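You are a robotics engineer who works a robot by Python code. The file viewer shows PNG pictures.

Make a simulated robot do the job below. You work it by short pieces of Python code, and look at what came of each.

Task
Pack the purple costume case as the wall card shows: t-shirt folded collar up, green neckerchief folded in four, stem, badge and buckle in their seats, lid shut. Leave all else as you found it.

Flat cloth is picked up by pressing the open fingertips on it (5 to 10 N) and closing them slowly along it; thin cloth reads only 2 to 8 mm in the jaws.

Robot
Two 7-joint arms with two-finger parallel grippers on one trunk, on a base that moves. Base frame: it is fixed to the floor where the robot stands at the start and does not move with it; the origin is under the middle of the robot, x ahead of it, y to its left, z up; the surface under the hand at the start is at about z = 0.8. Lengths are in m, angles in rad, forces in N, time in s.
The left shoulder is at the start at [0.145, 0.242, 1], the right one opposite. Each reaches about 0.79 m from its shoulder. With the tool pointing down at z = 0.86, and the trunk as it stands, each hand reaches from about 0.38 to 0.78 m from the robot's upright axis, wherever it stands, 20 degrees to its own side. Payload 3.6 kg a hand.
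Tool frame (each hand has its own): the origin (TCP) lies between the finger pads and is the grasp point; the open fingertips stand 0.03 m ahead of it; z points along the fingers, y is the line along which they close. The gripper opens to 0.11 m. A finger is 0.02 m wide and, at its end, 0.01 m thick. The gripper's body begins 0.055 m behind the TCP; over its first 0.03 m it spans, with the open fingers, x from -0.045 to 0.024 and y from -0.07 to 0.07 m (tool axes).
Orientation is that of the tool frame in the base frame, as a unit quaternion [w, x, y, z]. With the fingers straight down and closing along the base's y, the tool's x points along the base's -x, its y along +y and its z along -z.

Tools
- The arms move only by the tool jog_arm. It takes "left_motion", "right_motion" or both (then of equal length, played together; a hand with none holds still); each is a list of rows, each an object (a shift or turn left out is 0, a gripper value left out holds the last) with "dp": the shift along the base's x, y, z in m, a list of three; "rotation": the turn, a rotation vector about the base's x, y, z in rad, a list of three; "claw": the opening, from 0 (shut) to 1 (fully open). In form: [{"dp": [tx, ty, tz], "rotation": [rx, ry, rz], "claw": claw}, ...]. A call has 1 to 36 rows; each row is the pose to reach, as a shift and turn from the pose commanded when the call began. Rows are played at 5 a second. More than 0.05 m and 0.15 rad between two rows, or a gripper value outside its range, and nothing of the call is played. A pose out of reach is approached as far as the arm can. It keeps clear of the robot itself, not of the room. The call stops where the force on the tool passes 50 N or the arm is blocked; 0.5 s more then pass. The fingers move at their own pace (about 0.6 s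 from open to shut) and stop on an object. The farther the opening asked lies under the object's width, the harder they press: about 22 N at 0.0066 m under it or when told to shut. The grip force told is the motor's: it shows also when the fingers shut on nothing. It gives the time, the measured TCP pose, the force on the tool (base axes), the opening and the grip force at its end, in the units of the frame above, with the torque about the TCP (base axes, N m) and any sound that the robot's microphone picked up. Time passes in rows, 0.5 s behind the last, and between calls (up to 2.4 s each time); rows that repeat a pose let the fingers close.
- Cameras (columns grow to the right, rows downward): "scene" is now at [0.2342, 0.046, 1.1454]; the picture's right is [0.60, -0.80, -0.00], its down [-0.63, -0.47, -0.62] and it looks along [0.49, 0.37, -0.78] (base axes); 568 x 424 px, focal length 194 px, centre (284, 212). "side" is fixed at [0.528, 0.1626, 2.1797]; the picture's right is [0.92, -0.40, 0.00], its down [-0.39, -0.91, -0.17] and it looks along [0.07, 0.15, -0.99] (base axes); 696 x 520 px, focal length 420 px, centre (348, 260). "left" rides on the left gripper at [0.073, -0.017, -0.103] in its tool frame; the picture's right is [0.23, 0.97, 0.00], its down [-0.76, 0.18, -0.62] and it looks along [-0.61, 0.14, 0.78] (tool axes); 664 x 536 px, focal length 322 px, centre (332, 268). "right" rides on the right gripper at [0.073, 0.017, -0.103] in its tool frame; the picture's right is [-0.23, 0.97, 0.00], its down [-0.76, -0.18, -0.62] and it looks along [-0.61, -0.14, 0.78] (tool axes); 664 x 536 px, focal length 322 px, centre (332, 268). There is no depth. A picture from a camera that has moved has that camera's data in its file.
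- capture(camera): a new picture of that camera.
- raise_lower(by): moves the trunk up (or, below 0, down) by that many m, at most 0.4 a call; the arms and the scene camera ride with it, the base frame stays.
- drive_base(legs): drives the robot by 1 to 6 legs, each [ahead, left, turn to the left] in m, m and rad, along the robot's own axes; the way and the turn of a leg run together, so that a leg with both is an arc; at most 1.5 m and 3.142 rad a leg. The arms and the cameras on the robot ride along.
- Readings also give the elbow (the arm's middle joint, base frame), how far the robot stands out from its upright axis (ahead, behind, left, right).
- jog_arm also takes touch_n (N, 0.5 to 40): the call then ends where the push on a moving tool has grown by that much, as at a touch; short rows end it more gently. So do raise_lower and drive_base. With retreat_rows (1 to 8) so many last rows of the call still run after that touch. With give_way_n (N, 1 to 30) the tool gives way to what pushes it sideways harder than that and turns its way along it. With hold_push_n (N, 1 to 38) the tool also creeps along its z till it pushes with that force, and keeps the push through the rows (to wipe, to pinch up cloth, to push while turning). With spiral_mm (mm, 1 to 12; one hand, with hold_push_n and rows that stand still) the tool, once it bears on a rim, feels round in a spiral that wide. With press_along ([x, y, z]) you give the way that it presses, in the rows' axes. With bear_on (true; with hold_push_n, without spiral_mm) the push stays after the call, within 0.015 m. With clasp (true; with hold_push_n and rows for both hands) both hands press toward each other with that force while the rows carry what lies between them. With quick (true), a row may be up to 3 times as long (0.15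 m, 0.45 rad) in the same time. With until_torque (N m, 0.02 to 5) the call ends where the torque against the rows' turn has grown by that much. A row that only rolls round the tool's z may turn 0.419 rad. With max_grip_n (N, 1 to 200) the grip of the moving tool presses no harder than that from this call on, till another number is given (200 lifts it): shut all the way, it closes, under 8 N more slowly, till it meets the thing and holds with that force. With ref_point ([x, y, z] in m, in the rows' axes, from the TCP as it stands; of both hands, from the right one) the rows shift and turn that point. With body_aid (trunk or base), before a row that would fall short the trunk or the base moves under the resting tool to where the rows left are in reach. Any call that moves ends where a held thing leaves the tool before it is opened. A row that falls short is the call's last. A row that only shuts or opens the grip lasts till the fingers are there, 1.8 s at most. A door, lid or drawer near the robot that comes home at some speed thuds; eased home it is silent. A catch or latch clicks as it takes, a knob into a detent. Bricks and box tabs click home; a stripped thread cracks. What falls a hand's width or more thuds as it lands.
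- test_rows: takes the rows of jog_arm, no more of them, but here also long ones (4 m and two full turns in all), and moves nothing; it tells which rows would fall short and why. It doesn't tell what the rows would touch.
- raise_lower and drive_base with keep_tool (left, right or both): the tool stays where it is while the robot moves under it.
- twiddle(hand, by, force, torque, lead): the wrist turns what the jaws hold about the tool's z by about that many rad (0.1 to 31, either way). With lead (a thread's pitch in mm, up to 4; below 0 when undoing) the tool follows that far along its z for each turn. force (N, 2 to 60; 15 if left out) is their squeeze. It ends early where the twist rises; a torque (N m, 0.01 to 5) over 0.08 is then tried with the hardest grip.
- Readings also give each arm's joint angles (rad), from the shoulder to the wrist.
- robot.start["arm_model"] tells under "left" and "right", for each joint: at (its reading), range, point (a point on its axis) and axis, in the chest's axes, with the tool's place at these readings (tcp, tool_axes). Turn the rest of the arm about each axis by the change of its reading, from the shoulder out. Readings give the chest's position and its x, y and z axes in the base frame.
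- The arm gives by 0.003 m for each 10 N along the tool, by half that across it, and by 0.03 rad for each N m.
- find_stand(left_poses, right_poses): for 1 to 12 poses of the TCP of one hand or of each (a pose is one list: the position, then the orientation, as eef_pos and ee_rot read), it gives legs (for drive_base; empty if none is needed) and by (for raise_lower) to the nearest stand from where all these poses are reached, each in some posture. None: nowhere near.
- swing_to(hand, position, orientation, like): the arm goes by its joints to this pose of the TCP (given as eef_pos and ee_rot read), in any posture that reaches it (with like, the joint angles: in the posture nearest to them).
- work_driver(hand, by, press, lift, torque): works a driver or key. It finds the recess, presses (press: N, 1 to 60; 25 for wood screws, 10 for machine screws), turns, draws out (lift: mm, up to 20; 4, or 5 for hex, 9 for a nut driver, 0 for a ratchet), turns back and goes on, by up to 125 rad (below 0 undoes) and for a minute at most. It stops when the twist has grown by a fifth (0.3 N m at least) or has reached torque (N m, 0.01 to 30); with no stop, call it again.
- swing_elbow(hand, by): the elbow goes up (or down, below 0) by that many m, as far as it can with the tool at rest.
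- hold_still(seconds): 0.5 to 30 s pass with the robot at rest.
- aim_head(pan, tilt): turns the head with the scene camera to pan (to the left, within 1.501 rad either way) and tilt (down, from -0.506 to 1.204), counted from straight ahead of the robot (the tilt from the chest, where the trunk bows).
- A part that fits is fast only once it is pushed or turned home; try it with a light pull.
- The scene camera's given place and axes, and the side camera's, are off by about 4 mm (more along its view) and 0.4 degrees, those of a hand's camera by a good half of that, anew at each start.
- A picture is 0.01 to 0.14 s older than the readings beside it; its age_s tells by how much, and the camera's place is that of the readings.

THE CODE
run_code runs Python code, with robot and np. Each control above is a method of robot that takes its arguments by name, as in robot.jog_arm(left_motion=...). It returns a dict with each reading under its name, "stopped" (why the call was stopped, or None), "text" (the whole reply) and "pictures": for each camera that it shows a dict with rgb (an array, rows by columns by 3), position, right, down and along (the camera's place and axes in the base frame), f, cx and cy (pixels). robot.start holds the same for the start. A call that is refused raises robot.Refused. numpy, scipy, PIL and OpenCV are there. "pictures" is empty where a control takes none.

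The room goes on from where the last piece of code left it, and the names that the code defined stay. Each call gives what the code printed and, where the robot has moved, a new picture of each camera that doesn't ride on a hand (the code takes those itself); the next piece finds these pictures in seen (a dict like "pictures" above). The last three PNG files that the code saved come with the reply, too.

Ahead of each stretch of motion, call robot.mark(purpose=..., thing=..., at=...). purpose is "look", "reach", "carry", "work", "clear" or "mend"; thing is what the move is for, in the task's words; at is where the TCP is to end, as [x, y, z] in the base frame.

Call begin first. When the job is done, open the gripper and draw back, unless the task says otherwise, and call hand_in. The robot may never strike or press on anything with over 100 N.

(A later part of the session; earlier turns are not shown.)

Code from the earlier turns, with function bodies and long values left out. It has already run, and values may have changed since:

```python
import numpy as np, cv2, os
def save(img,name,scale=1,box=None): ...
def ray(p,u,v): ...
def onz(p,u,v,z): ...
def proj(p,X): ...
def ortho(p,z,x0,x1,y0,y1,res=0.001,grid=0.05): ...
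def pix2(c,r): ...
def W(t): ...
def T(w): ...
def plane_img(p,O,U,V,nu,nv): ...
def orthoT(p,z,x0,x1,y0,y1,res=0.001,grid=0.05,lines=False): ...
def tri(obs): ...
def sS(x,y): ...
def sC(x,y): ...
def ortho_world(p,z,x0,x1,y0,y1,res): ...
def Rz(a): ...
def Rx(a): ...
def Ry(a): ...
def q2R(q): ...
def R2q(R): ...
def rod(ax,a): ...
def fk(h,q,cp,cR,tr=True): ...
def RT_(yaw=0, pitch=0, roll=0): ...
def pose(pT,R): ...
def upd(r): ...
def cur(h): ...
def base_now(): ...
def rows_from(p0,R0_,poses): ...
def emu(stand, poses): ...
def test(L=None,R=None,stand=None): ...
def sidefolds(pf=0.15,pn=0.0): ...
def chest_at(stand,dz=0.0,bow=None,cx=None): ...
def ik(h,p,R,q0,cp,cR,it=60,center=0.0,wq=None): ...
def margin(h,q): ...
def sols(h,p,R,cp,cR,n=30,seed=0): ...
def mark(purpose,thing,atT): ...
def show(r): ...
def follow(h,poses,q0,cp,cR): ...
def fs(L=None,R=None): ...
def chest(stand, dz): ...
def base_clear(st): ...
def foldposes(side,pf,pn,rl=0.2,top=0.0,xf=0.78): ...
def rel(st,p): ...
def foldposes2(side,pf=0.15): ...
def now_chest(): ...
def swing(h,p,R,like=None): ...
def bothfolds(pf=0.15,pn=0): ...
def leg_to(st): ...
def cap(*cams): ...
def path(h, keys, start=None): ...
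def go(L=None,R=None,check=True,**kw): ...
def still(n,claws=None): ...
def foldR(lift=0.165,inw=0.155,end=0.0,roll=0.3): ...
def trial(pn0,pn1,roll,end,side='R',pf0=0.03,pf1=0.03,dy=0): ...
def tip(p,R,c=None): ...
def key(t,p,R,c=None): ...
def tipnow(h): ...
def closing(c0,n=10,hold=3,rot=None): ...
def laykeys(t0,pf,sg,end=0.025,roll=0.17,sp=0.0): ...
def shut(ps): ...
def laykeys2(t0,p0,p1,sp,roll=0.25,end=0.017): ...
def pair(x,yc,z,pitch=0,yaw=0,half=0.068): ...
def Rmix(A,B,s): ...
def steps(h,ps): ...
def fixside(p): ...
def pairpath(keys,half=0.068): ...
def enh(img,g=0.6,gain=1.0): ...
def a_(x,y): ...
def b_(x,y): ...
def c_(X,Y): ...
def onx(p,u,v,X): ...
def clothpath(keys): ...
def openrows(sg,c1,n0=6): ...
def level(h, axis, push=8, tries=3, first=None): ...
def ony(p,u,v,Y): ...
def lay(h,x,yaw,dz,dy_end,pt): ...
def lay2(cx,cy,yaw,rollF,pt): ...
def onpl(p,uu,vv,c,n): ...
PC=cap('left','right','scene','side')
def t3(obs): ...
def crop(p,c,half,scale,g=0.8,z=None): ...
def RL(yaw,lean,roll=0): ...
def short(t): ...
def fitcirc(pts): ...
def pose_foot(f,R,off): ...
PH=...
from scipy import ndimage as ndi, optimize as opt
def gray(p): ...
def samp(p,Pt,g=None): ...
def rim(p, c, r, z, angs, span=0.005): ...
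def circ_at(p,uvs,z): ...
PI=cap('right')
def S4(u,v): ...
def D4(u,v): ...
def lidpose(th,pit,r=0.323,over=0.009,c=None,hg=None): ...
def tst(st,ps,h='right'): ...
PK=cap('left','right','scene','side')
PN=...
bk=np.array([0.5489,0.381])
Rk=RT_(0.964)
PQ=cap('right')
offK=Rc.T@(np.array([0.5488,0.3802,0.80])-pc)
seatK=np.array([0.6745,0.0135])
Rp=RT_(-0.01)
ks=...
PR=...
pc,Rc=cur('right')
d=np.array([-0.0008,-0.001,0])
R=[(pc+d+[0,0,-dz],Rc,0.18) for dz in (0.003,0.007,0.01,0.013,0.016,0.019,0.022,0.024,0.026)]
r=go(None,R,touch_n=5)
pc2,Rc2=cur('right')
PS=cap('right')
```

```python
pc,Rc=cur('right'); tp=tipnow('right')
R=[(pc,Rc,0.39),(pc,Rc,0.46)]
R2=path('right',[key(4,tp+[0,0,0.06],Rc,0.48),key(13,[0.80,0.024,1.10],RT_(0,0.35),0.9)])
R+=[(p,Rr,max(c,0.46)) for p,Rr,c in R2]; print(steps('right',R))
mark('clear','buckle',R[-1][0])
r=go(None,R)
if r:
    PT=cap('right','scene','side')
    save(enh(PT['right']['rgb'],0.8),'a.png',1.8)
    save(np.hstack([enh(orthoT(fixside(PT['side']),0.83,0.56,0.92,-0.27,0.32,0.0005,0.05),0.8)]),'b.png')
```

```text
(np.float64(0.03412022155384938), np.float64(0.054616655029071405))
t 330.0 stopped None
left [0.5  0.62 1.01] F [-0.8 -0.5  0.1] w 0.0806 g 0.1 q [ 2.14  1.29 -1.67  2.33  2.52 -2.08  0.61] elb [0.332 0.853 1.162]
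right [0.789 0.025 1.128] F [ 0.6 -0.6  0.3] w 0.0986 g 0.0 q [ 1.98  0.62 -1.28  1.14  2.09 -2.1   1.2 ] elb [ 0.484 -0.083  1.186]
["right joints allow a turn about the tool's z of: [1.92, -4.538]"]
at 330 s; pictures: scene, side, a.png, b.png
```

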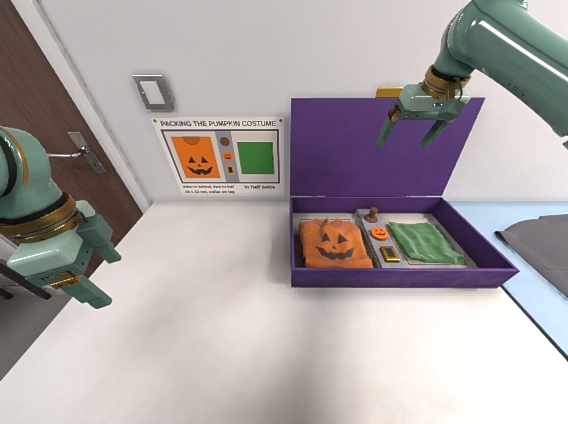

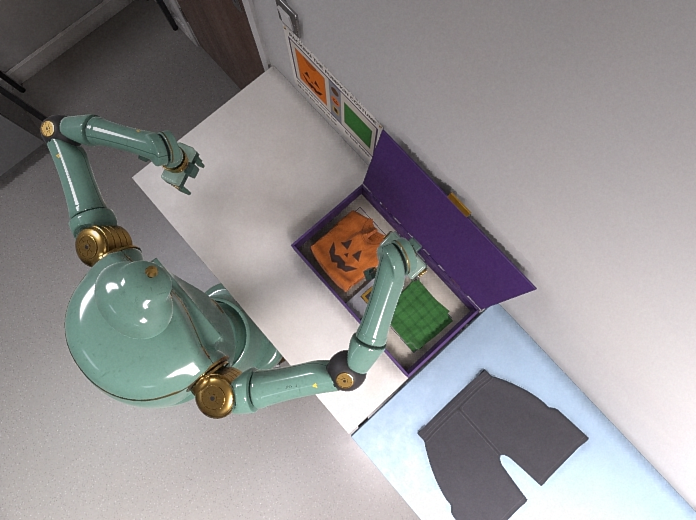

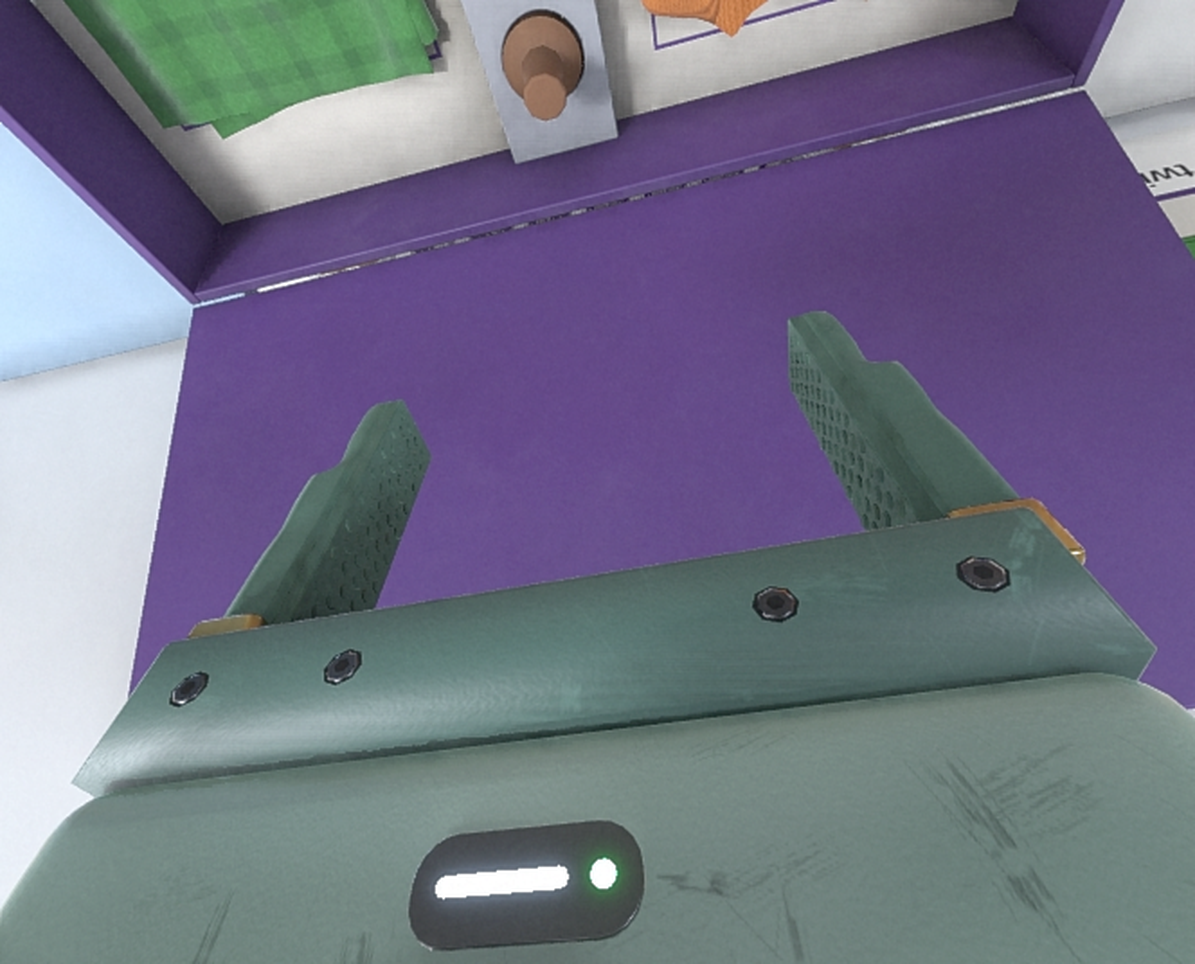

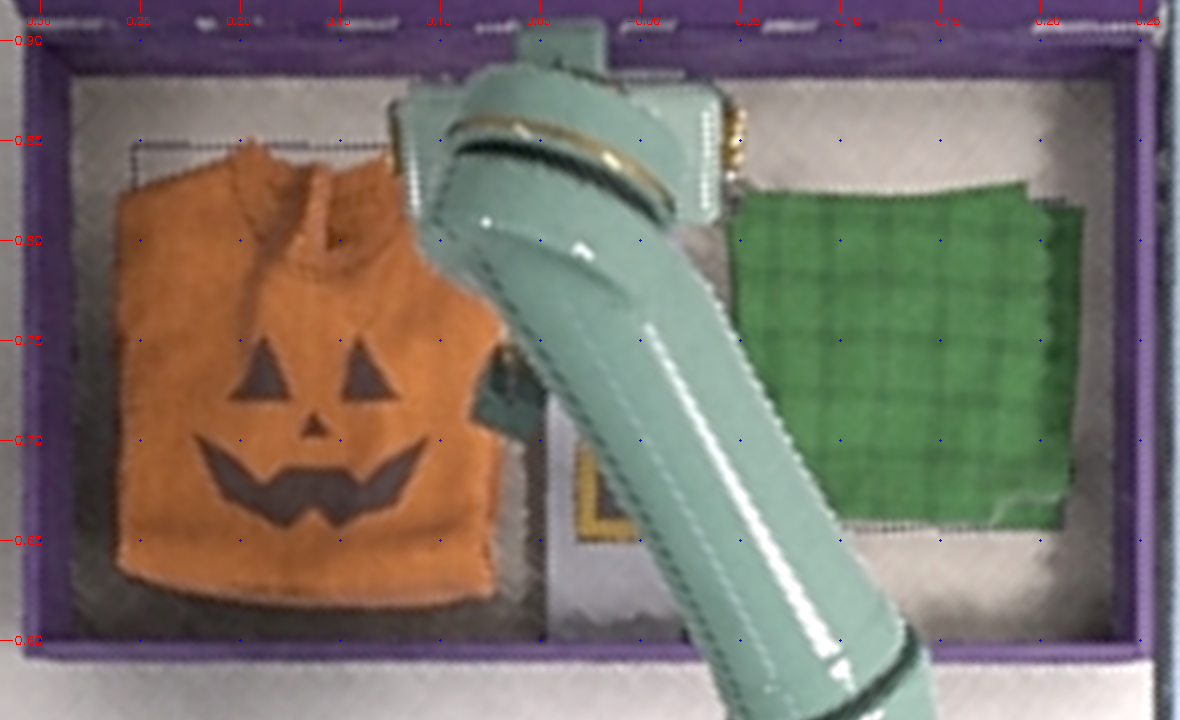

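```python
save(enh(PT['scene']['rgb'],0.8),'c.png',5,(280,185,525,300))
p=PT['right']
for nm,uv in {'hingeR':(193,305),'hingeL':(1084,90)}.items(): print(nm,T(onz(p,uv[0]/1.8,uv[1]/1.8,0.88)))
pg,Rg_,_=lidpose(99.3,72); print(pg+0.03*Rg_[:,2])
pre=pg-0.055*Rg_[:,2]
R=path('right',[(12,pre,Rg_,0.92)]); print(steps('right',R))
print([ (q+0.03*Rr[:,2]).round(3).tolist() for q,Rr,c in R[::3]])
mark('reach','lid (its tab)',pg)
r=go(None,R)
if r:
    PU=cap('right','scene','side')
    save(enh(PU['right']['rgb'],0.8),'a.png',1.8)
```

```text
hingeR [ 0.888 -0.249  0.88 ]
hingeL [0.896 0.29  0.88 ]
[0.962 0.024 1.196]
(np.float64(0.015041883260980502), np.float64(0.10336724764337957))
[[0.804, 0.025, 1.104], [0.833, 0.025, 1.131], [0.87, 0.024, 1.169], [0.9, 0.024, 1.203]]
t 332.8 stopped None
left [0.5  0.62 1.01] F [-0.4 -0.3  0.1] w 0.0806 g 0.1 q [ 2.14  1.29 -1.67  2.33  2.52 -2.08  0.61] elb [0.332 0.853 1.162]
right [0.881 0.023 1.223] F [ 0.6 -1.5  0.3] w 0.1016 g 0.0 q [ 1.82  0.69 -1.08  1.34  1.09 -1.2   0.98] elb [ 0.477 -0.102  1.147]
["right joints allow a turn about the tool's z of: [3.142, -4.189]"]
at 333 s; pictures: scene, side, c.png, a.png
```

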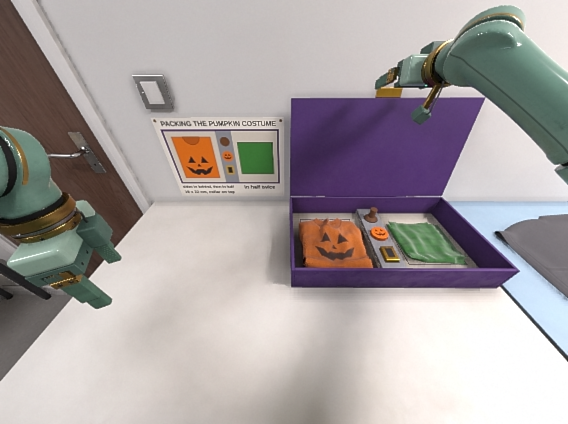

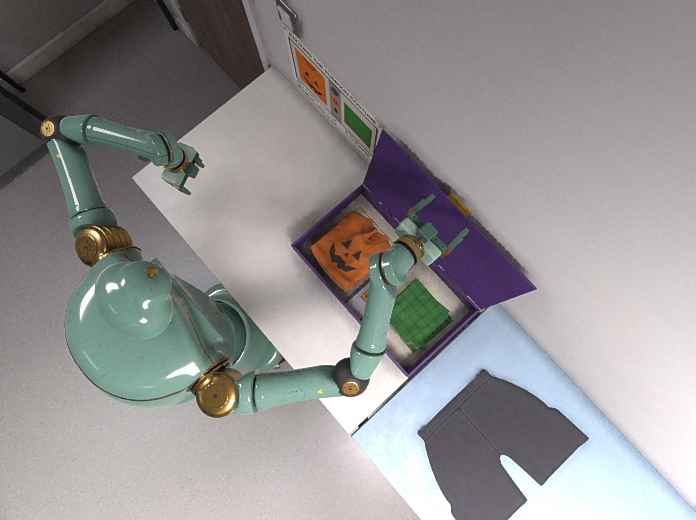

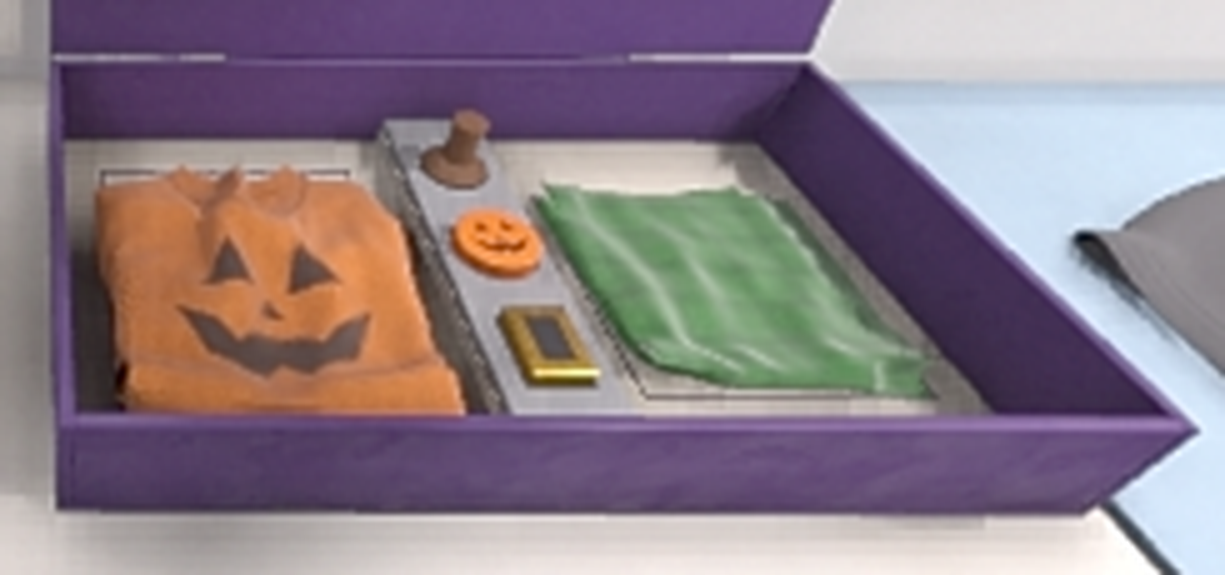

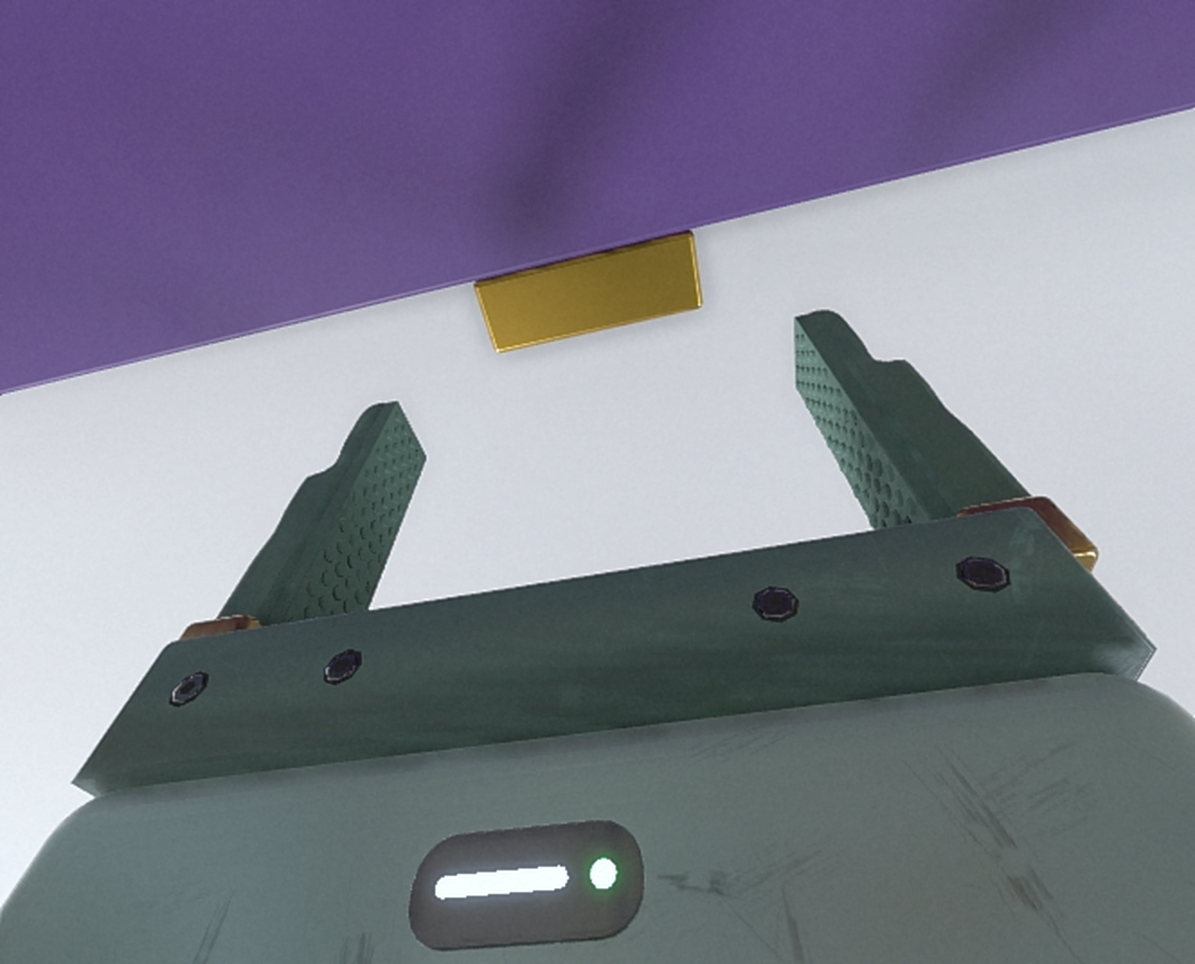

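```python
p=PU['right']; cs=[(474,284),(692,233),(703,306),(498,352)]
def onX(p,u,v,x):
    d=T(p['along']+p['right']*(u-p['cx'])/p['f']+p['down']*(v-p['cy'])/p['f']); o=T(p['position']); return o+d*(x-o[0])/d[0]
for x in (0.942,0.946,0.950,0.954):
    q=np.array([onX(p,u/1.8-0.22,v/1.8-0.22,x+(0.0036 if i>1 else 0)) for i,(u,v) in enumerate(cs)]); print(x,q[:,1:].round(4).tolist(),'w',round(q[1,1]-q[0,1],4),round(q[2,1]-q[3,1],4))
print(T(p['position']))
# hinge gap line: intersect the planes through the line from different right-hand pictures
def plane(p,a,b):
    o=T(p['position']); da=T(p['along']+p['right']*(a[0]-p['cx'])/p['f']+p['down']*(a[1]-p['cy'])/p['f']); db=T(p['along']+p['right']*(b[0]-p['cx'])/p['f']+p['down']*(b[1]-p['cy'])/p['f'])
    n=np.cross(da,db); n/=np.linalg.norm(n); return n,n@o
pls={'PT':plane(PT['right'],(193/1.8,305/1.8),(1084/1.8,90/1.8)),'PH':plane(PH['right'],(0,440/1.5),(995/1.5,483/1.5)),'PI':plane(PI['right'],(0,499/1.5),(995/1.5,521/1.5)),
     'PCr':plane(PC['right'],(53/1.3,153/1.3),(268/1.3,437/1.3)),'PN':plane(PN['right'],(0,424/1.5),(130/1.5,538/1.5))}
for z in (0.876,0.88,0.884):
    print(z,{k:round((d-n[1]*0.024-n[2]*z)/n[0],4) for k,(n,d) in pls.items()})
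# front wall top edges from the pictures taken over the buckle seat
p=PR['right']
for uv in [(0,70),(240,0),(0,118),(380,0)]: print('front wall',uv,[T(onz(p,uv[0]/1.5,uv[1]/1.5,z)).round(4).tolist() for z in (0.876,0.88)])
p=PK['right']
for uv in [(650,182),(37,0),(633,186),(0,27)]: print('PK',uv,T(onz(p,uv[0]/1.2,uv[1]/1.2,0.88)).round(4))
# side view rectified at the tab's height: tab thickness, wall
save(enh(orthoT(fixside(PU['side']),1.204,0.86,1.0,-0.06,0.11,0.0002,0.01),0.8),'b.png')
```

```text
0.942 [[-0.0097, 1.1806], [0.0561, 1.1812], [0.0563, 1.2019], [-0.0092, 1.2019]] w 0.0658 0.0655
0.946 [[-0.0109, 1.1805], [0.0564, 1.1811], [0.0566, 1.2023], [-0.0103, 1.2022]] w 0.0673 0.0669
0.95 [[-0.012, 1.1804], [0.0568, 1.181], [0.057, 1.2026], [-0.0114, 1.2026]] w 0.0688 0.0683
0.954 [[-0.0131, 1.1802], [0.0571, 1.1809], [0.0573, 1.2029], [-0.0124, 1.2029]] w 0.0702 0.0697
[0.761 0.041 1.186]
0.876 {'PT': np.float64(0.8947), 'PH': np.float64(0.8954), 'PI': np.float64(0.8966), 'PCr': np.float64(0.8947), 'PN': np.float64(0.894)}
0.88 {'PT': np.float64(0.8921), 'PH': np.float64(0.8881), 'PI': np.float64(0.8872), 'PCr': np.float64(0.8905), 'PN': np.float64(0.888)}
0.884 {'PT': np.float64(0.8895), 'PH': np.float64(0.8808), 'PI': np.float64(0.8777), 'PCr': np.float64(0.8864), 'PN': np.float64(0.8819)}
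front wall (0, 70) [[0.5881, -0.0559, 0.876], [0.5886, -0.0525, 0.88]]
front wall (240, 0) [[0.5898, -0.0088, 0.876], [0.5903, -0.0072, 0.88]]
front wall (0, 118) [[0.5942, -0.0624, 0.876], [0.5945, -0.0588, 0.88]]
front wall (380, 0) [[0.5954, 0.0139, 0.876], [0.5957, 0.0146, 0.88]]
PK (650, 182) [0.593 0.294 0.88 ]
PK (37, 0) [ 0.578 -0.059  0.88 ]
PK (633, 186) [0.598 0.285 0.88 ]
PK (0, 27) [ 0.593 -0.08   0.88 ]
at 333 s; pictures: b.png
```

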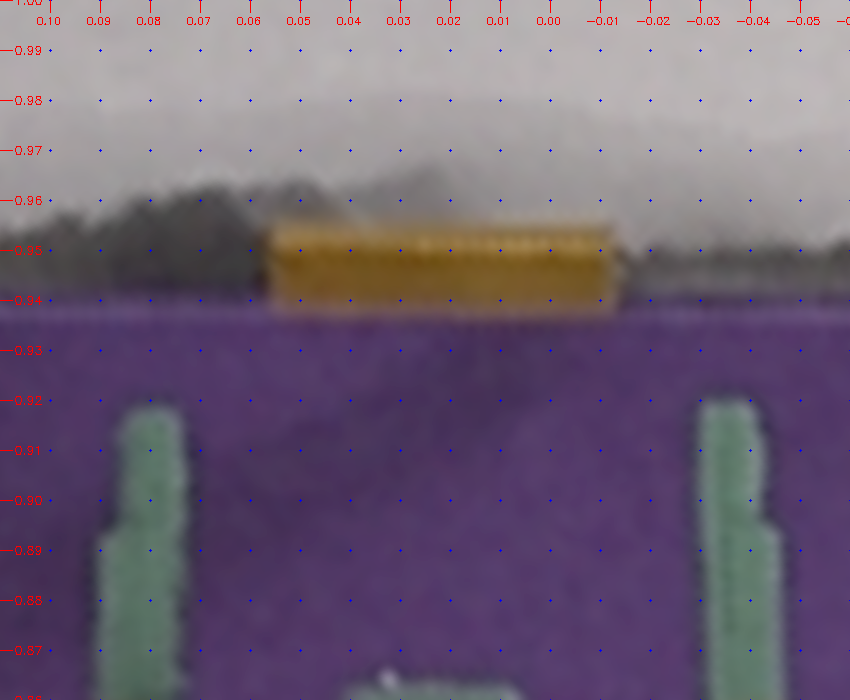

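```python
HG=np.array([0.894,0.0226,0.878])
def lp(th,pit,r=0.324,over=0.009,c=None):
    t=np.radians(th); g=HG+r*np.array([-np.cos(t),0,np.sin(t)]); R=RT_(-0.008,np.radians(pit)); return tip(g+over*R[:,2],R,c)
def pitch_of(th): return 30+(72-30)*th/100.2
pg,Rg_,_=lp(100.2,72); print(pg+0.03*Rg_[:,2])
R=path('right',[(8,pg,Rg_,0.8)])
R+=[(pg,Rg_,c) for c in (0.72,0.64,0.56,0.5,0.5,0.5,0.5)]
r=go(None,R,max_grip_n=10)
if r:
    PV=cap('right','scene','side')
    save(enh(PV['right']['rgb'],0.8),'a.png',1.8)
    save(enh(orthoT(fixside(PV['side']),1.204,0.86,1.0,-0.06,0.11,0.0002,0.01),0.8),'b.png')
    print(r['right_torque'])
```

```text
[0.96  0.023 1.194]
t 336.8 stopped None
left [0.5  0.62 1.01] F [-0.5 -0.6  0.1] w 0.0806 g 0.1 q [ 2.14  1.29 -1.67  2.33  2.52 -2.08  0.61] elb [0.332 0.853 1.162]
right [0.931 0.023 1.203] F [1.  1.2 0.3] w 0.07 g 9.2 q [ 1.81  0.55 -1.09  1.05  1.04 -1.01  0.8 ] elb [ 0.5   -0.065  1.145]
['left_mean force: [-0.36, -0.58, 0.01]', 'right_mean force: [0.73, 0.72, 0.5]', "right joints allow a turn about the tool's z of: [4.189, -4.014]"]
[0.04, 0.06, 0.19]
at 337 s; pictures: scene, side, a.png, b.png
```

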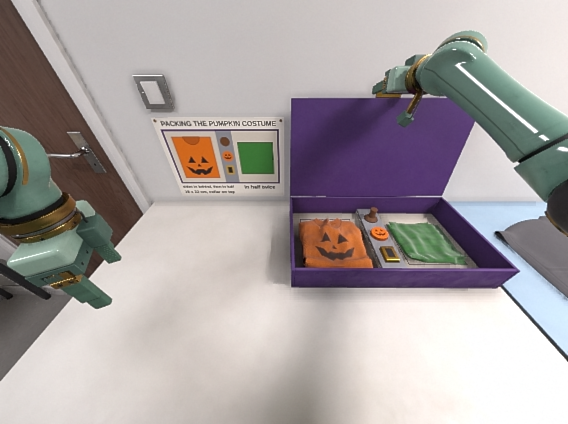

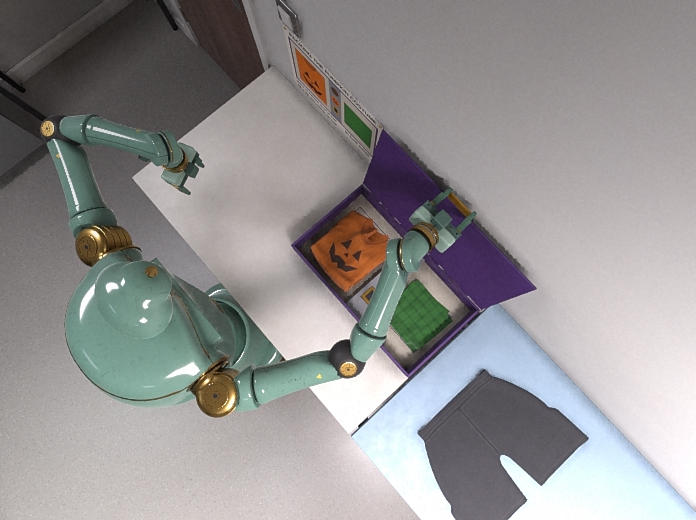

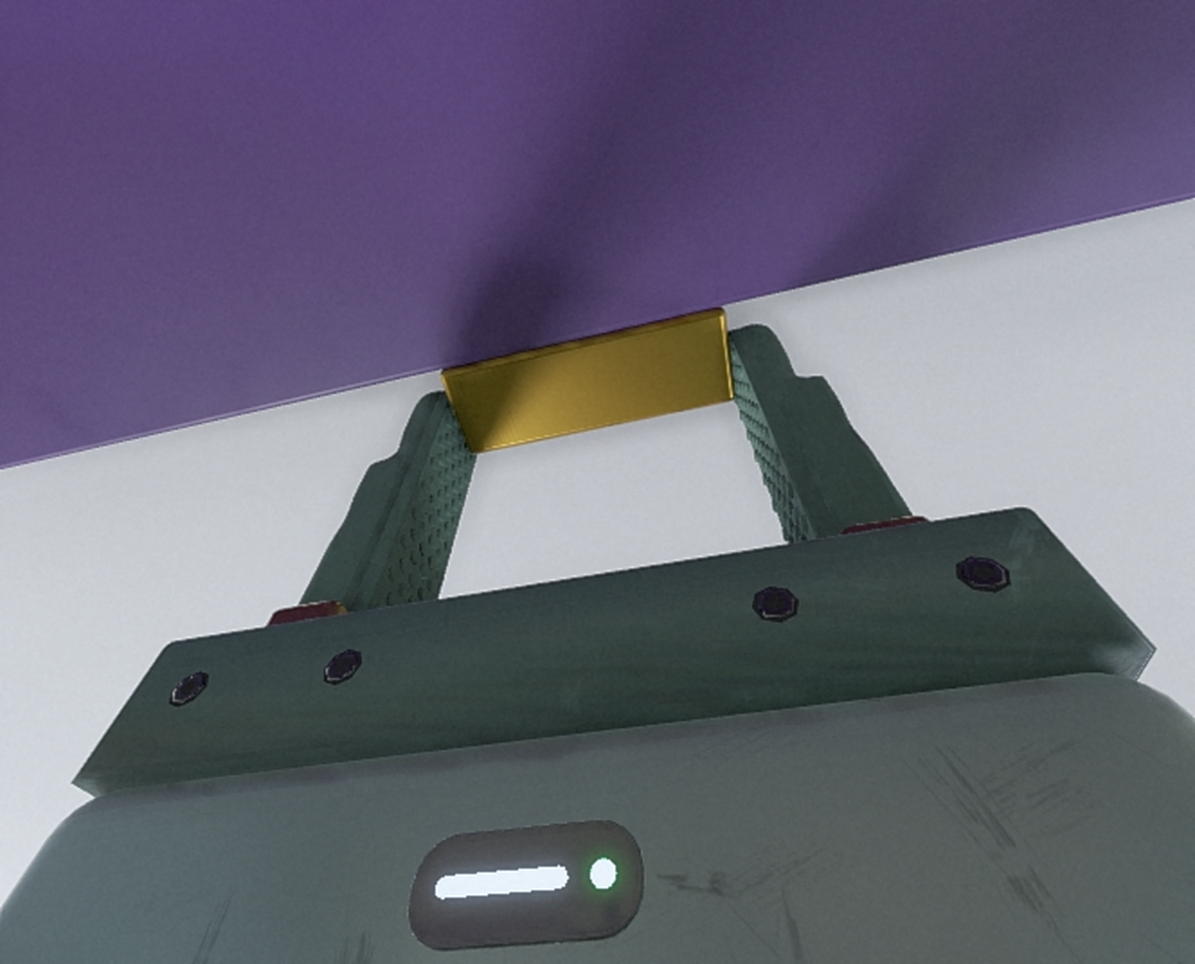

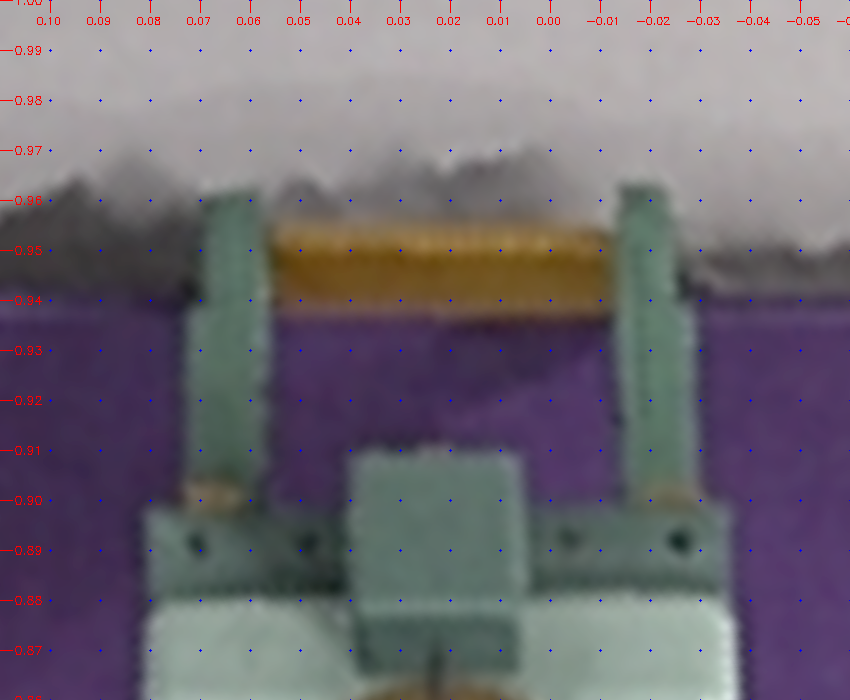

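```python
def in_tool(p,uv,y,sc=1.8):
    pc,Rc=cur('right'); u,v=uv[0]/sc-0.22,uv[1]/sc-0.22
    d=Rc.T@T(p['along']+p['right']*(u-p['cx'])/p['f']+p['down']*(v-p['cy'])/p['f']); o=Rc.T@(T(p['position'])-pc)
    q=o+d*(y-o[1])/d[1]; return q.round(4).tolist(),(pc+Rc@q).round(4).tolist()
for uv,y in [((442,372),-0.035),((480,453),-0.035),((723,310),0.035),((733,400),0.035)]: print(uv,in_tool(PV['right'],uv,y))
def ease(n,a,b,v0=0.3,v1=0.3):
    s=np.linspace(0,1,n+1)[1:]; h=(-2*s**3+3*s**2)+v0*(s**3-2*s**2+s)+v1*(s**3-s**2); return a+(b-a)*h
arc=[lp(th,pitch_of(th),c=0.5) for th in np.linspace(100.2,0,26)[1:]]
print(test(None,arc)['text'])
```

```text
(442, 372) ([0.016, -0.035, 0.0259], [0.9509, -0.0115, 1.1799])
(480, 453) ([-0.01, -0.035, 0.0271], [0.96, -0.0115, 1.2043])
(723, 310) ([0.0121, 0.035, 0.0347], [0.9603, 0.0585, 1.1808])
(733, 400) ([-0.0131, 0.035, 0.0333], [0.9667, 0.0585, 1.2052])
every row is in reach
at 337 s; pictures: scene, side
```

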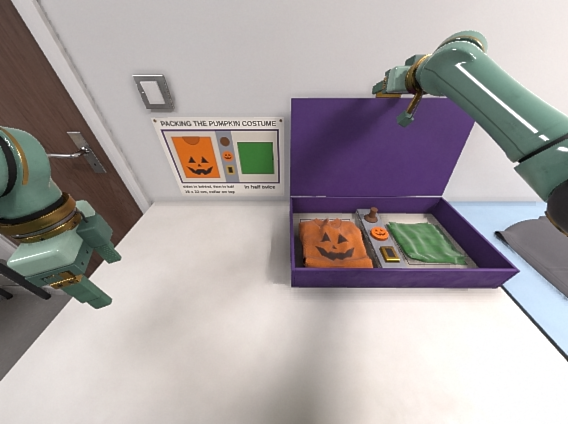

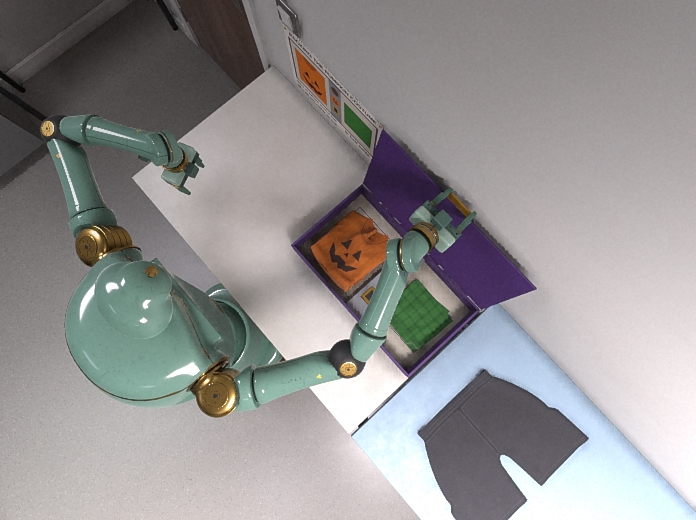

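```python
mark('work','lid',lp(0.3,30)[0])
R=[lp(th,pitch_of(th),c=0.5) for th in ease(15,100.2,60,0.15,0.4)]; print(steps('right',R))
r=go(None,R)
print(r['right_torque'])
PW=cap('right','scene','side')
save(enh(PW['right']['rgb'],0.8),'a.png',1.8)
th=np.radians(60); F=T(r['right_contact_force'])-np.array([0.6,-1.2,0.3]); print('radial',F@[-np.cos(th),0,np.sin(th)],'opening dir',F@[np.sin(th),0,np.cos(th)],'y',F[1])
```

```text
(np.float64(0.020308327774748187), np.float64(0.026681878286578975))
t 340.2 stopped None
left [0.499 0.621 1.01 ] F [-0.6 -0.1  0.1] w 0.0806 g 0.1 q [ 2.14  1.29 -1.67  2.33  2.52 -2.07  0.61] elb [0.332 0.853 1.162]
right [0.714 0.025 1.172] F [-1.5  5.2  2.1] w 0.07 g 8.5 q [ 1.82  1.04 -1.09  2.    1.57 -1.72  1.42] elb [ 0.4   -0.179  1.146]
["right joints allow a turn about the tool's z of: [1.571, -4.363]"]
[0.08, 0.05, 0.28]
radial 2.619393211729979 opening dir -0.9369221277173446 y 6.448454066936252
at 340 s; pictures: scene, side, a.png
```

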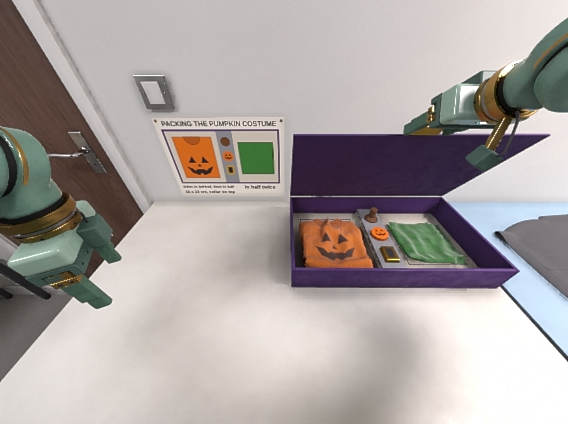

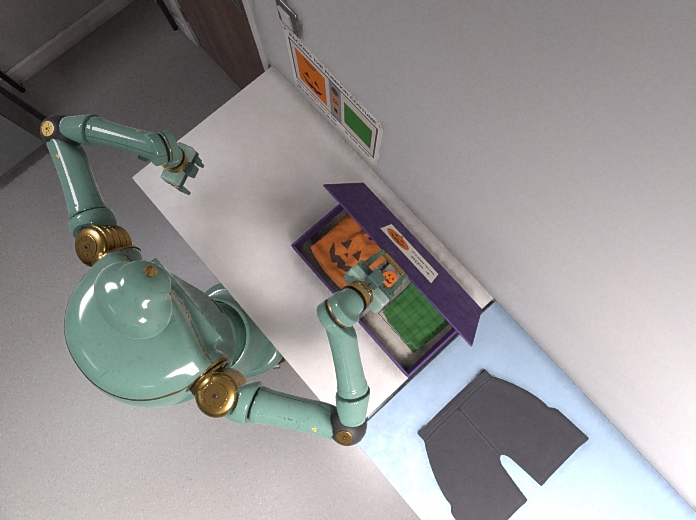

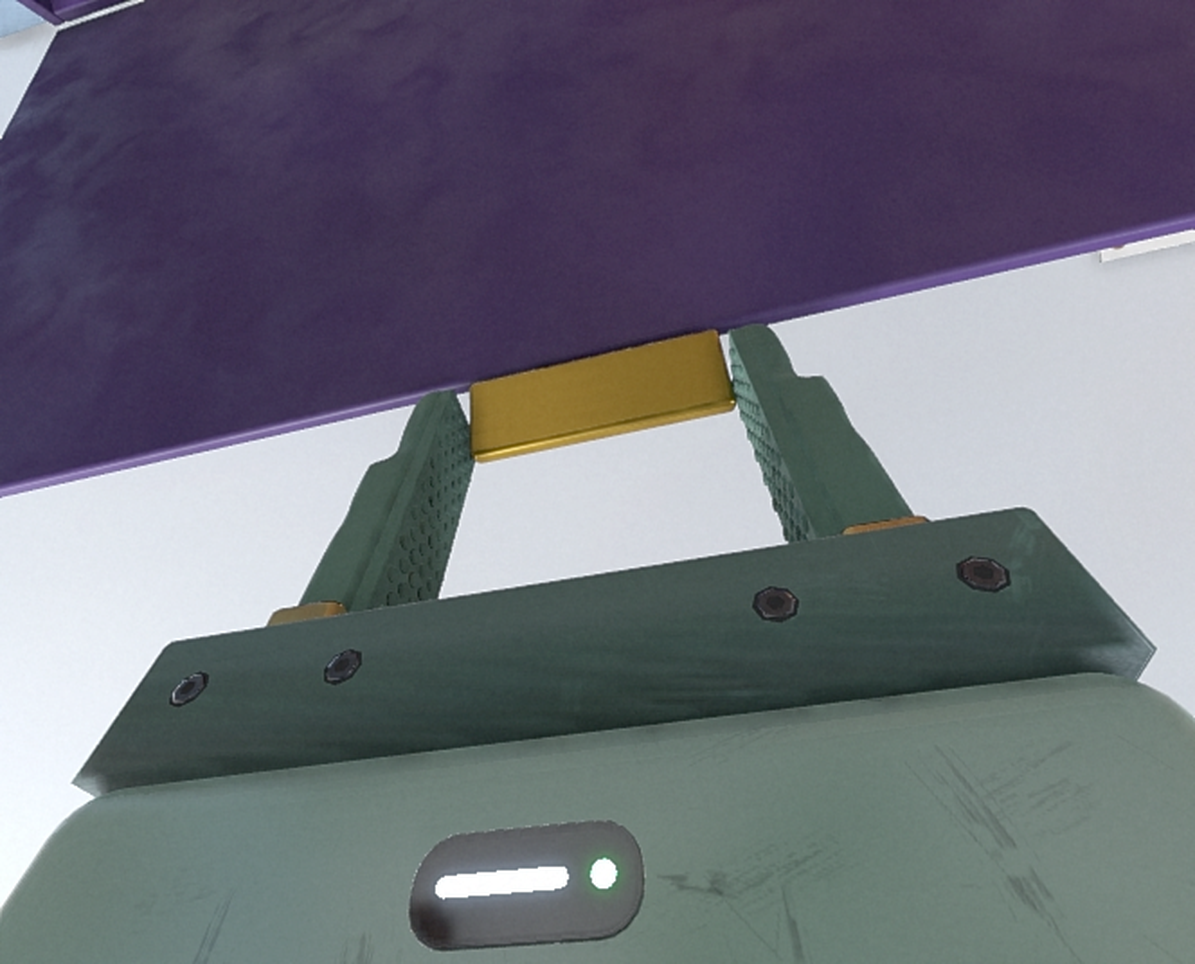

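```python
def pair_in_tool(p,uvR,uvL,pc,Rc,w=0.0685,sc=1.8):
    o=Rc.T@(T(p['position'])-pc)
    def pr(q): return proj(p,W(pc+Rc@q))
    f=lambda s: np.r_[pr(np.array([s[0],s[1]-w/2,s[2]]))-(np.array(uvR)/sc-0.22),pr(np.array([s[0],s[1]+w/2,s[2]]))-(np.array(uvL)/sc-0.22)]
    s=opt.least_squares(f,[0,0,0.02]); return s.x.round(4).tolist(),np.round(s.fun,1).tolist()
pc,Rc=cur('right'); print(np.round(pc,4).tolist(),np.round(R[-1][0],4).tolist())
print('now: end',pair_in_tool(PW['right'],(473,455),(735,401),pc,Rc),'base',pair_in_tool(PW['right'],(471,386),(718,331),pc,Rc))
print('at grip: end',pair_in_tool(PV['right'],(480,453),(733,400),pg,Rg_),'base',pair_in_tool(PV['right'],(442,372),(723,310),pg,Rg_))
save(enh(PW['right']['rgb'],0.7),'a.png',5,(200,150,470,290))
save(enh(PW['scene']['rgb'],0.7),'b.png',8,(385,85,505,175))
save(enh(PW['side']['rgb'],0.7),'c.png',10,(345,235,425,315))
```

```text
[0.7137, 0.0254, 1.1724] [0.7148, 0.0226, 1.1706]
now: end ([-0.006, -0.0008, 0.0209], [-0.1, -0.5, 0.1, 0.5]) base ([0.0042, -0.0009, 0.0398], [-0.1, -0.4, 0.1, 0.4])
at grip: end ([-0.0085, 0.0009, 0.0258], [-0.2, -1.3, 0.2, 1.2]) base ([0.0167, 0.0003, 0.0251], [-0.1, -0.6, 0.1, 0.6])
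at 340 s; pictures: a.png, b.png, c.png
```

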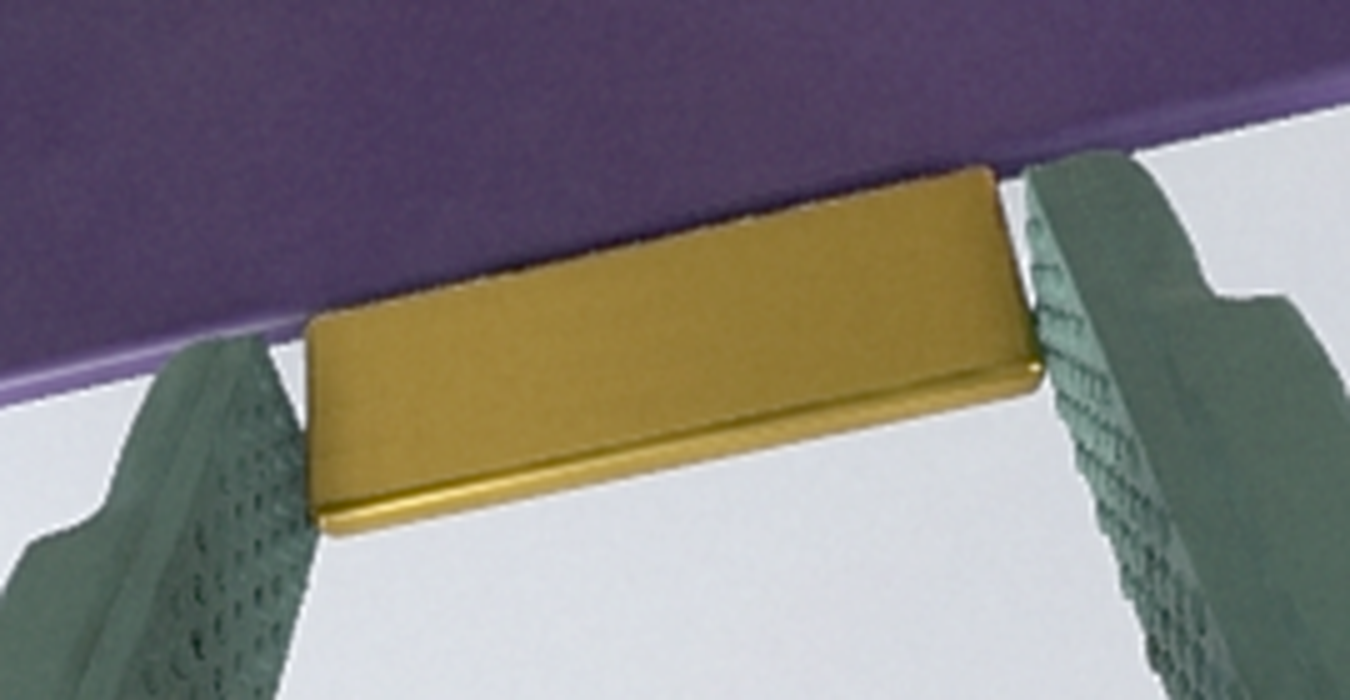

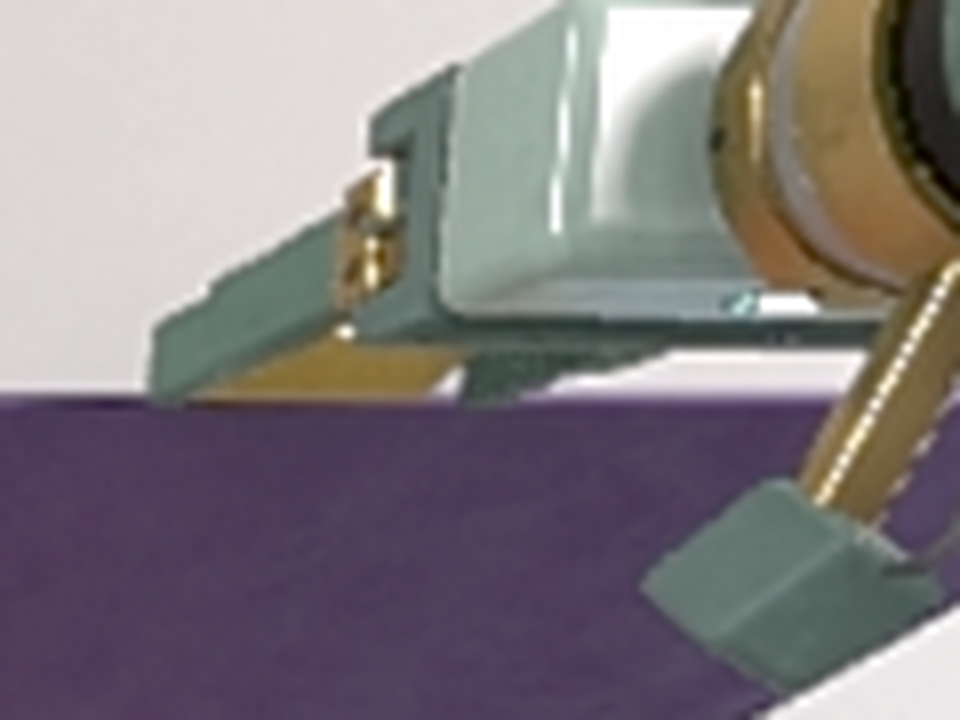

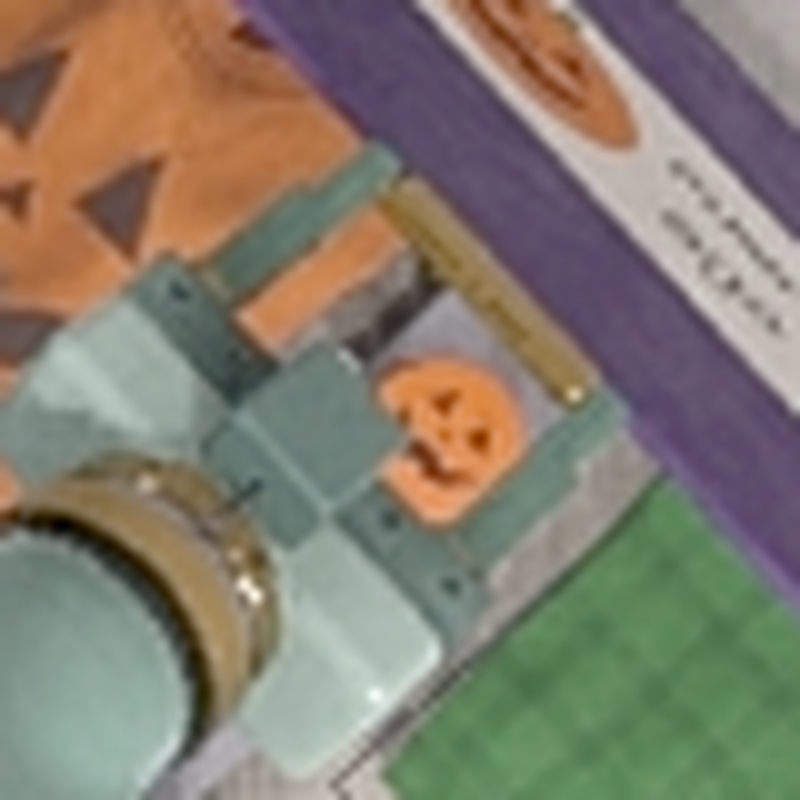

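```python
def lp2(th,c=0.5,r=0.3248):
    p,R_,c=lp(th,pitch_of(th),r=r,c=c); x=HG[0]-r*np.cos(np.radians(th))
    p=p.copy(); p[1]=0.0235+0.0135*(0.95-x); return p,Rz(-0.004)@R_,c
R=[lp2(th) for th in ease(21,60,5,0.4,0.2)]; print(steps('right',R),[round(q[0][1],4) for q in R[::5]])
r=go(None,R)
print(r['right_torque'])
PX=cap('right','scene','side')
save(enh(PX['right']['rgb'],0.7),'a.png',1.8)
save(enh(PX['scene']['rgb'],0.7),'b.png',4,(270,170,540,320))
th=np.radians(5); F=T(r['right_contact_force'])-np.array([0.6,-0.7,0.3]); print('radial',F@[-np.cos(th),0,np.sin(th)],'opening dir',F@[np.sin(th),0,np.cos(th)],'y',F[1])
```

```text
(np.float64(0.01950717842184053), np.float64(0.02585119999072814)) [np.float64(0.0265), np.float64(0.0273), np.float64(0.0281), np.float64(0.0285), np.float64(0.0286)]
t 344.6 stopped None
left [0.499 0.62  1.01 ] F [-0.7 -0.1  0. ] w 0.0806 g 0.0 q [ 2.14  1.29 -1.67  2.33  2.52 -2.08  0.61] elb [0.332 0.853 1.162]
right [0.56  0.026 0.922] F [ 0.9  1.6 -1.7] w 0.07 g 9.1 q [ 1.46  1.36 -1.4   2.5   1.36 -1.57  1.69] elb [ 0.311 -0.222  1.099]
["right joints allow a turn about the tool's z of: [1.222, -4.712]"]
[0.24, 0.11, 0.33]
radial -0.42618045694031986 opening dir -1.9703537164881186 y 2.313282109875963
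at 345 s; pictures: scene, side, a.png, b.png
```

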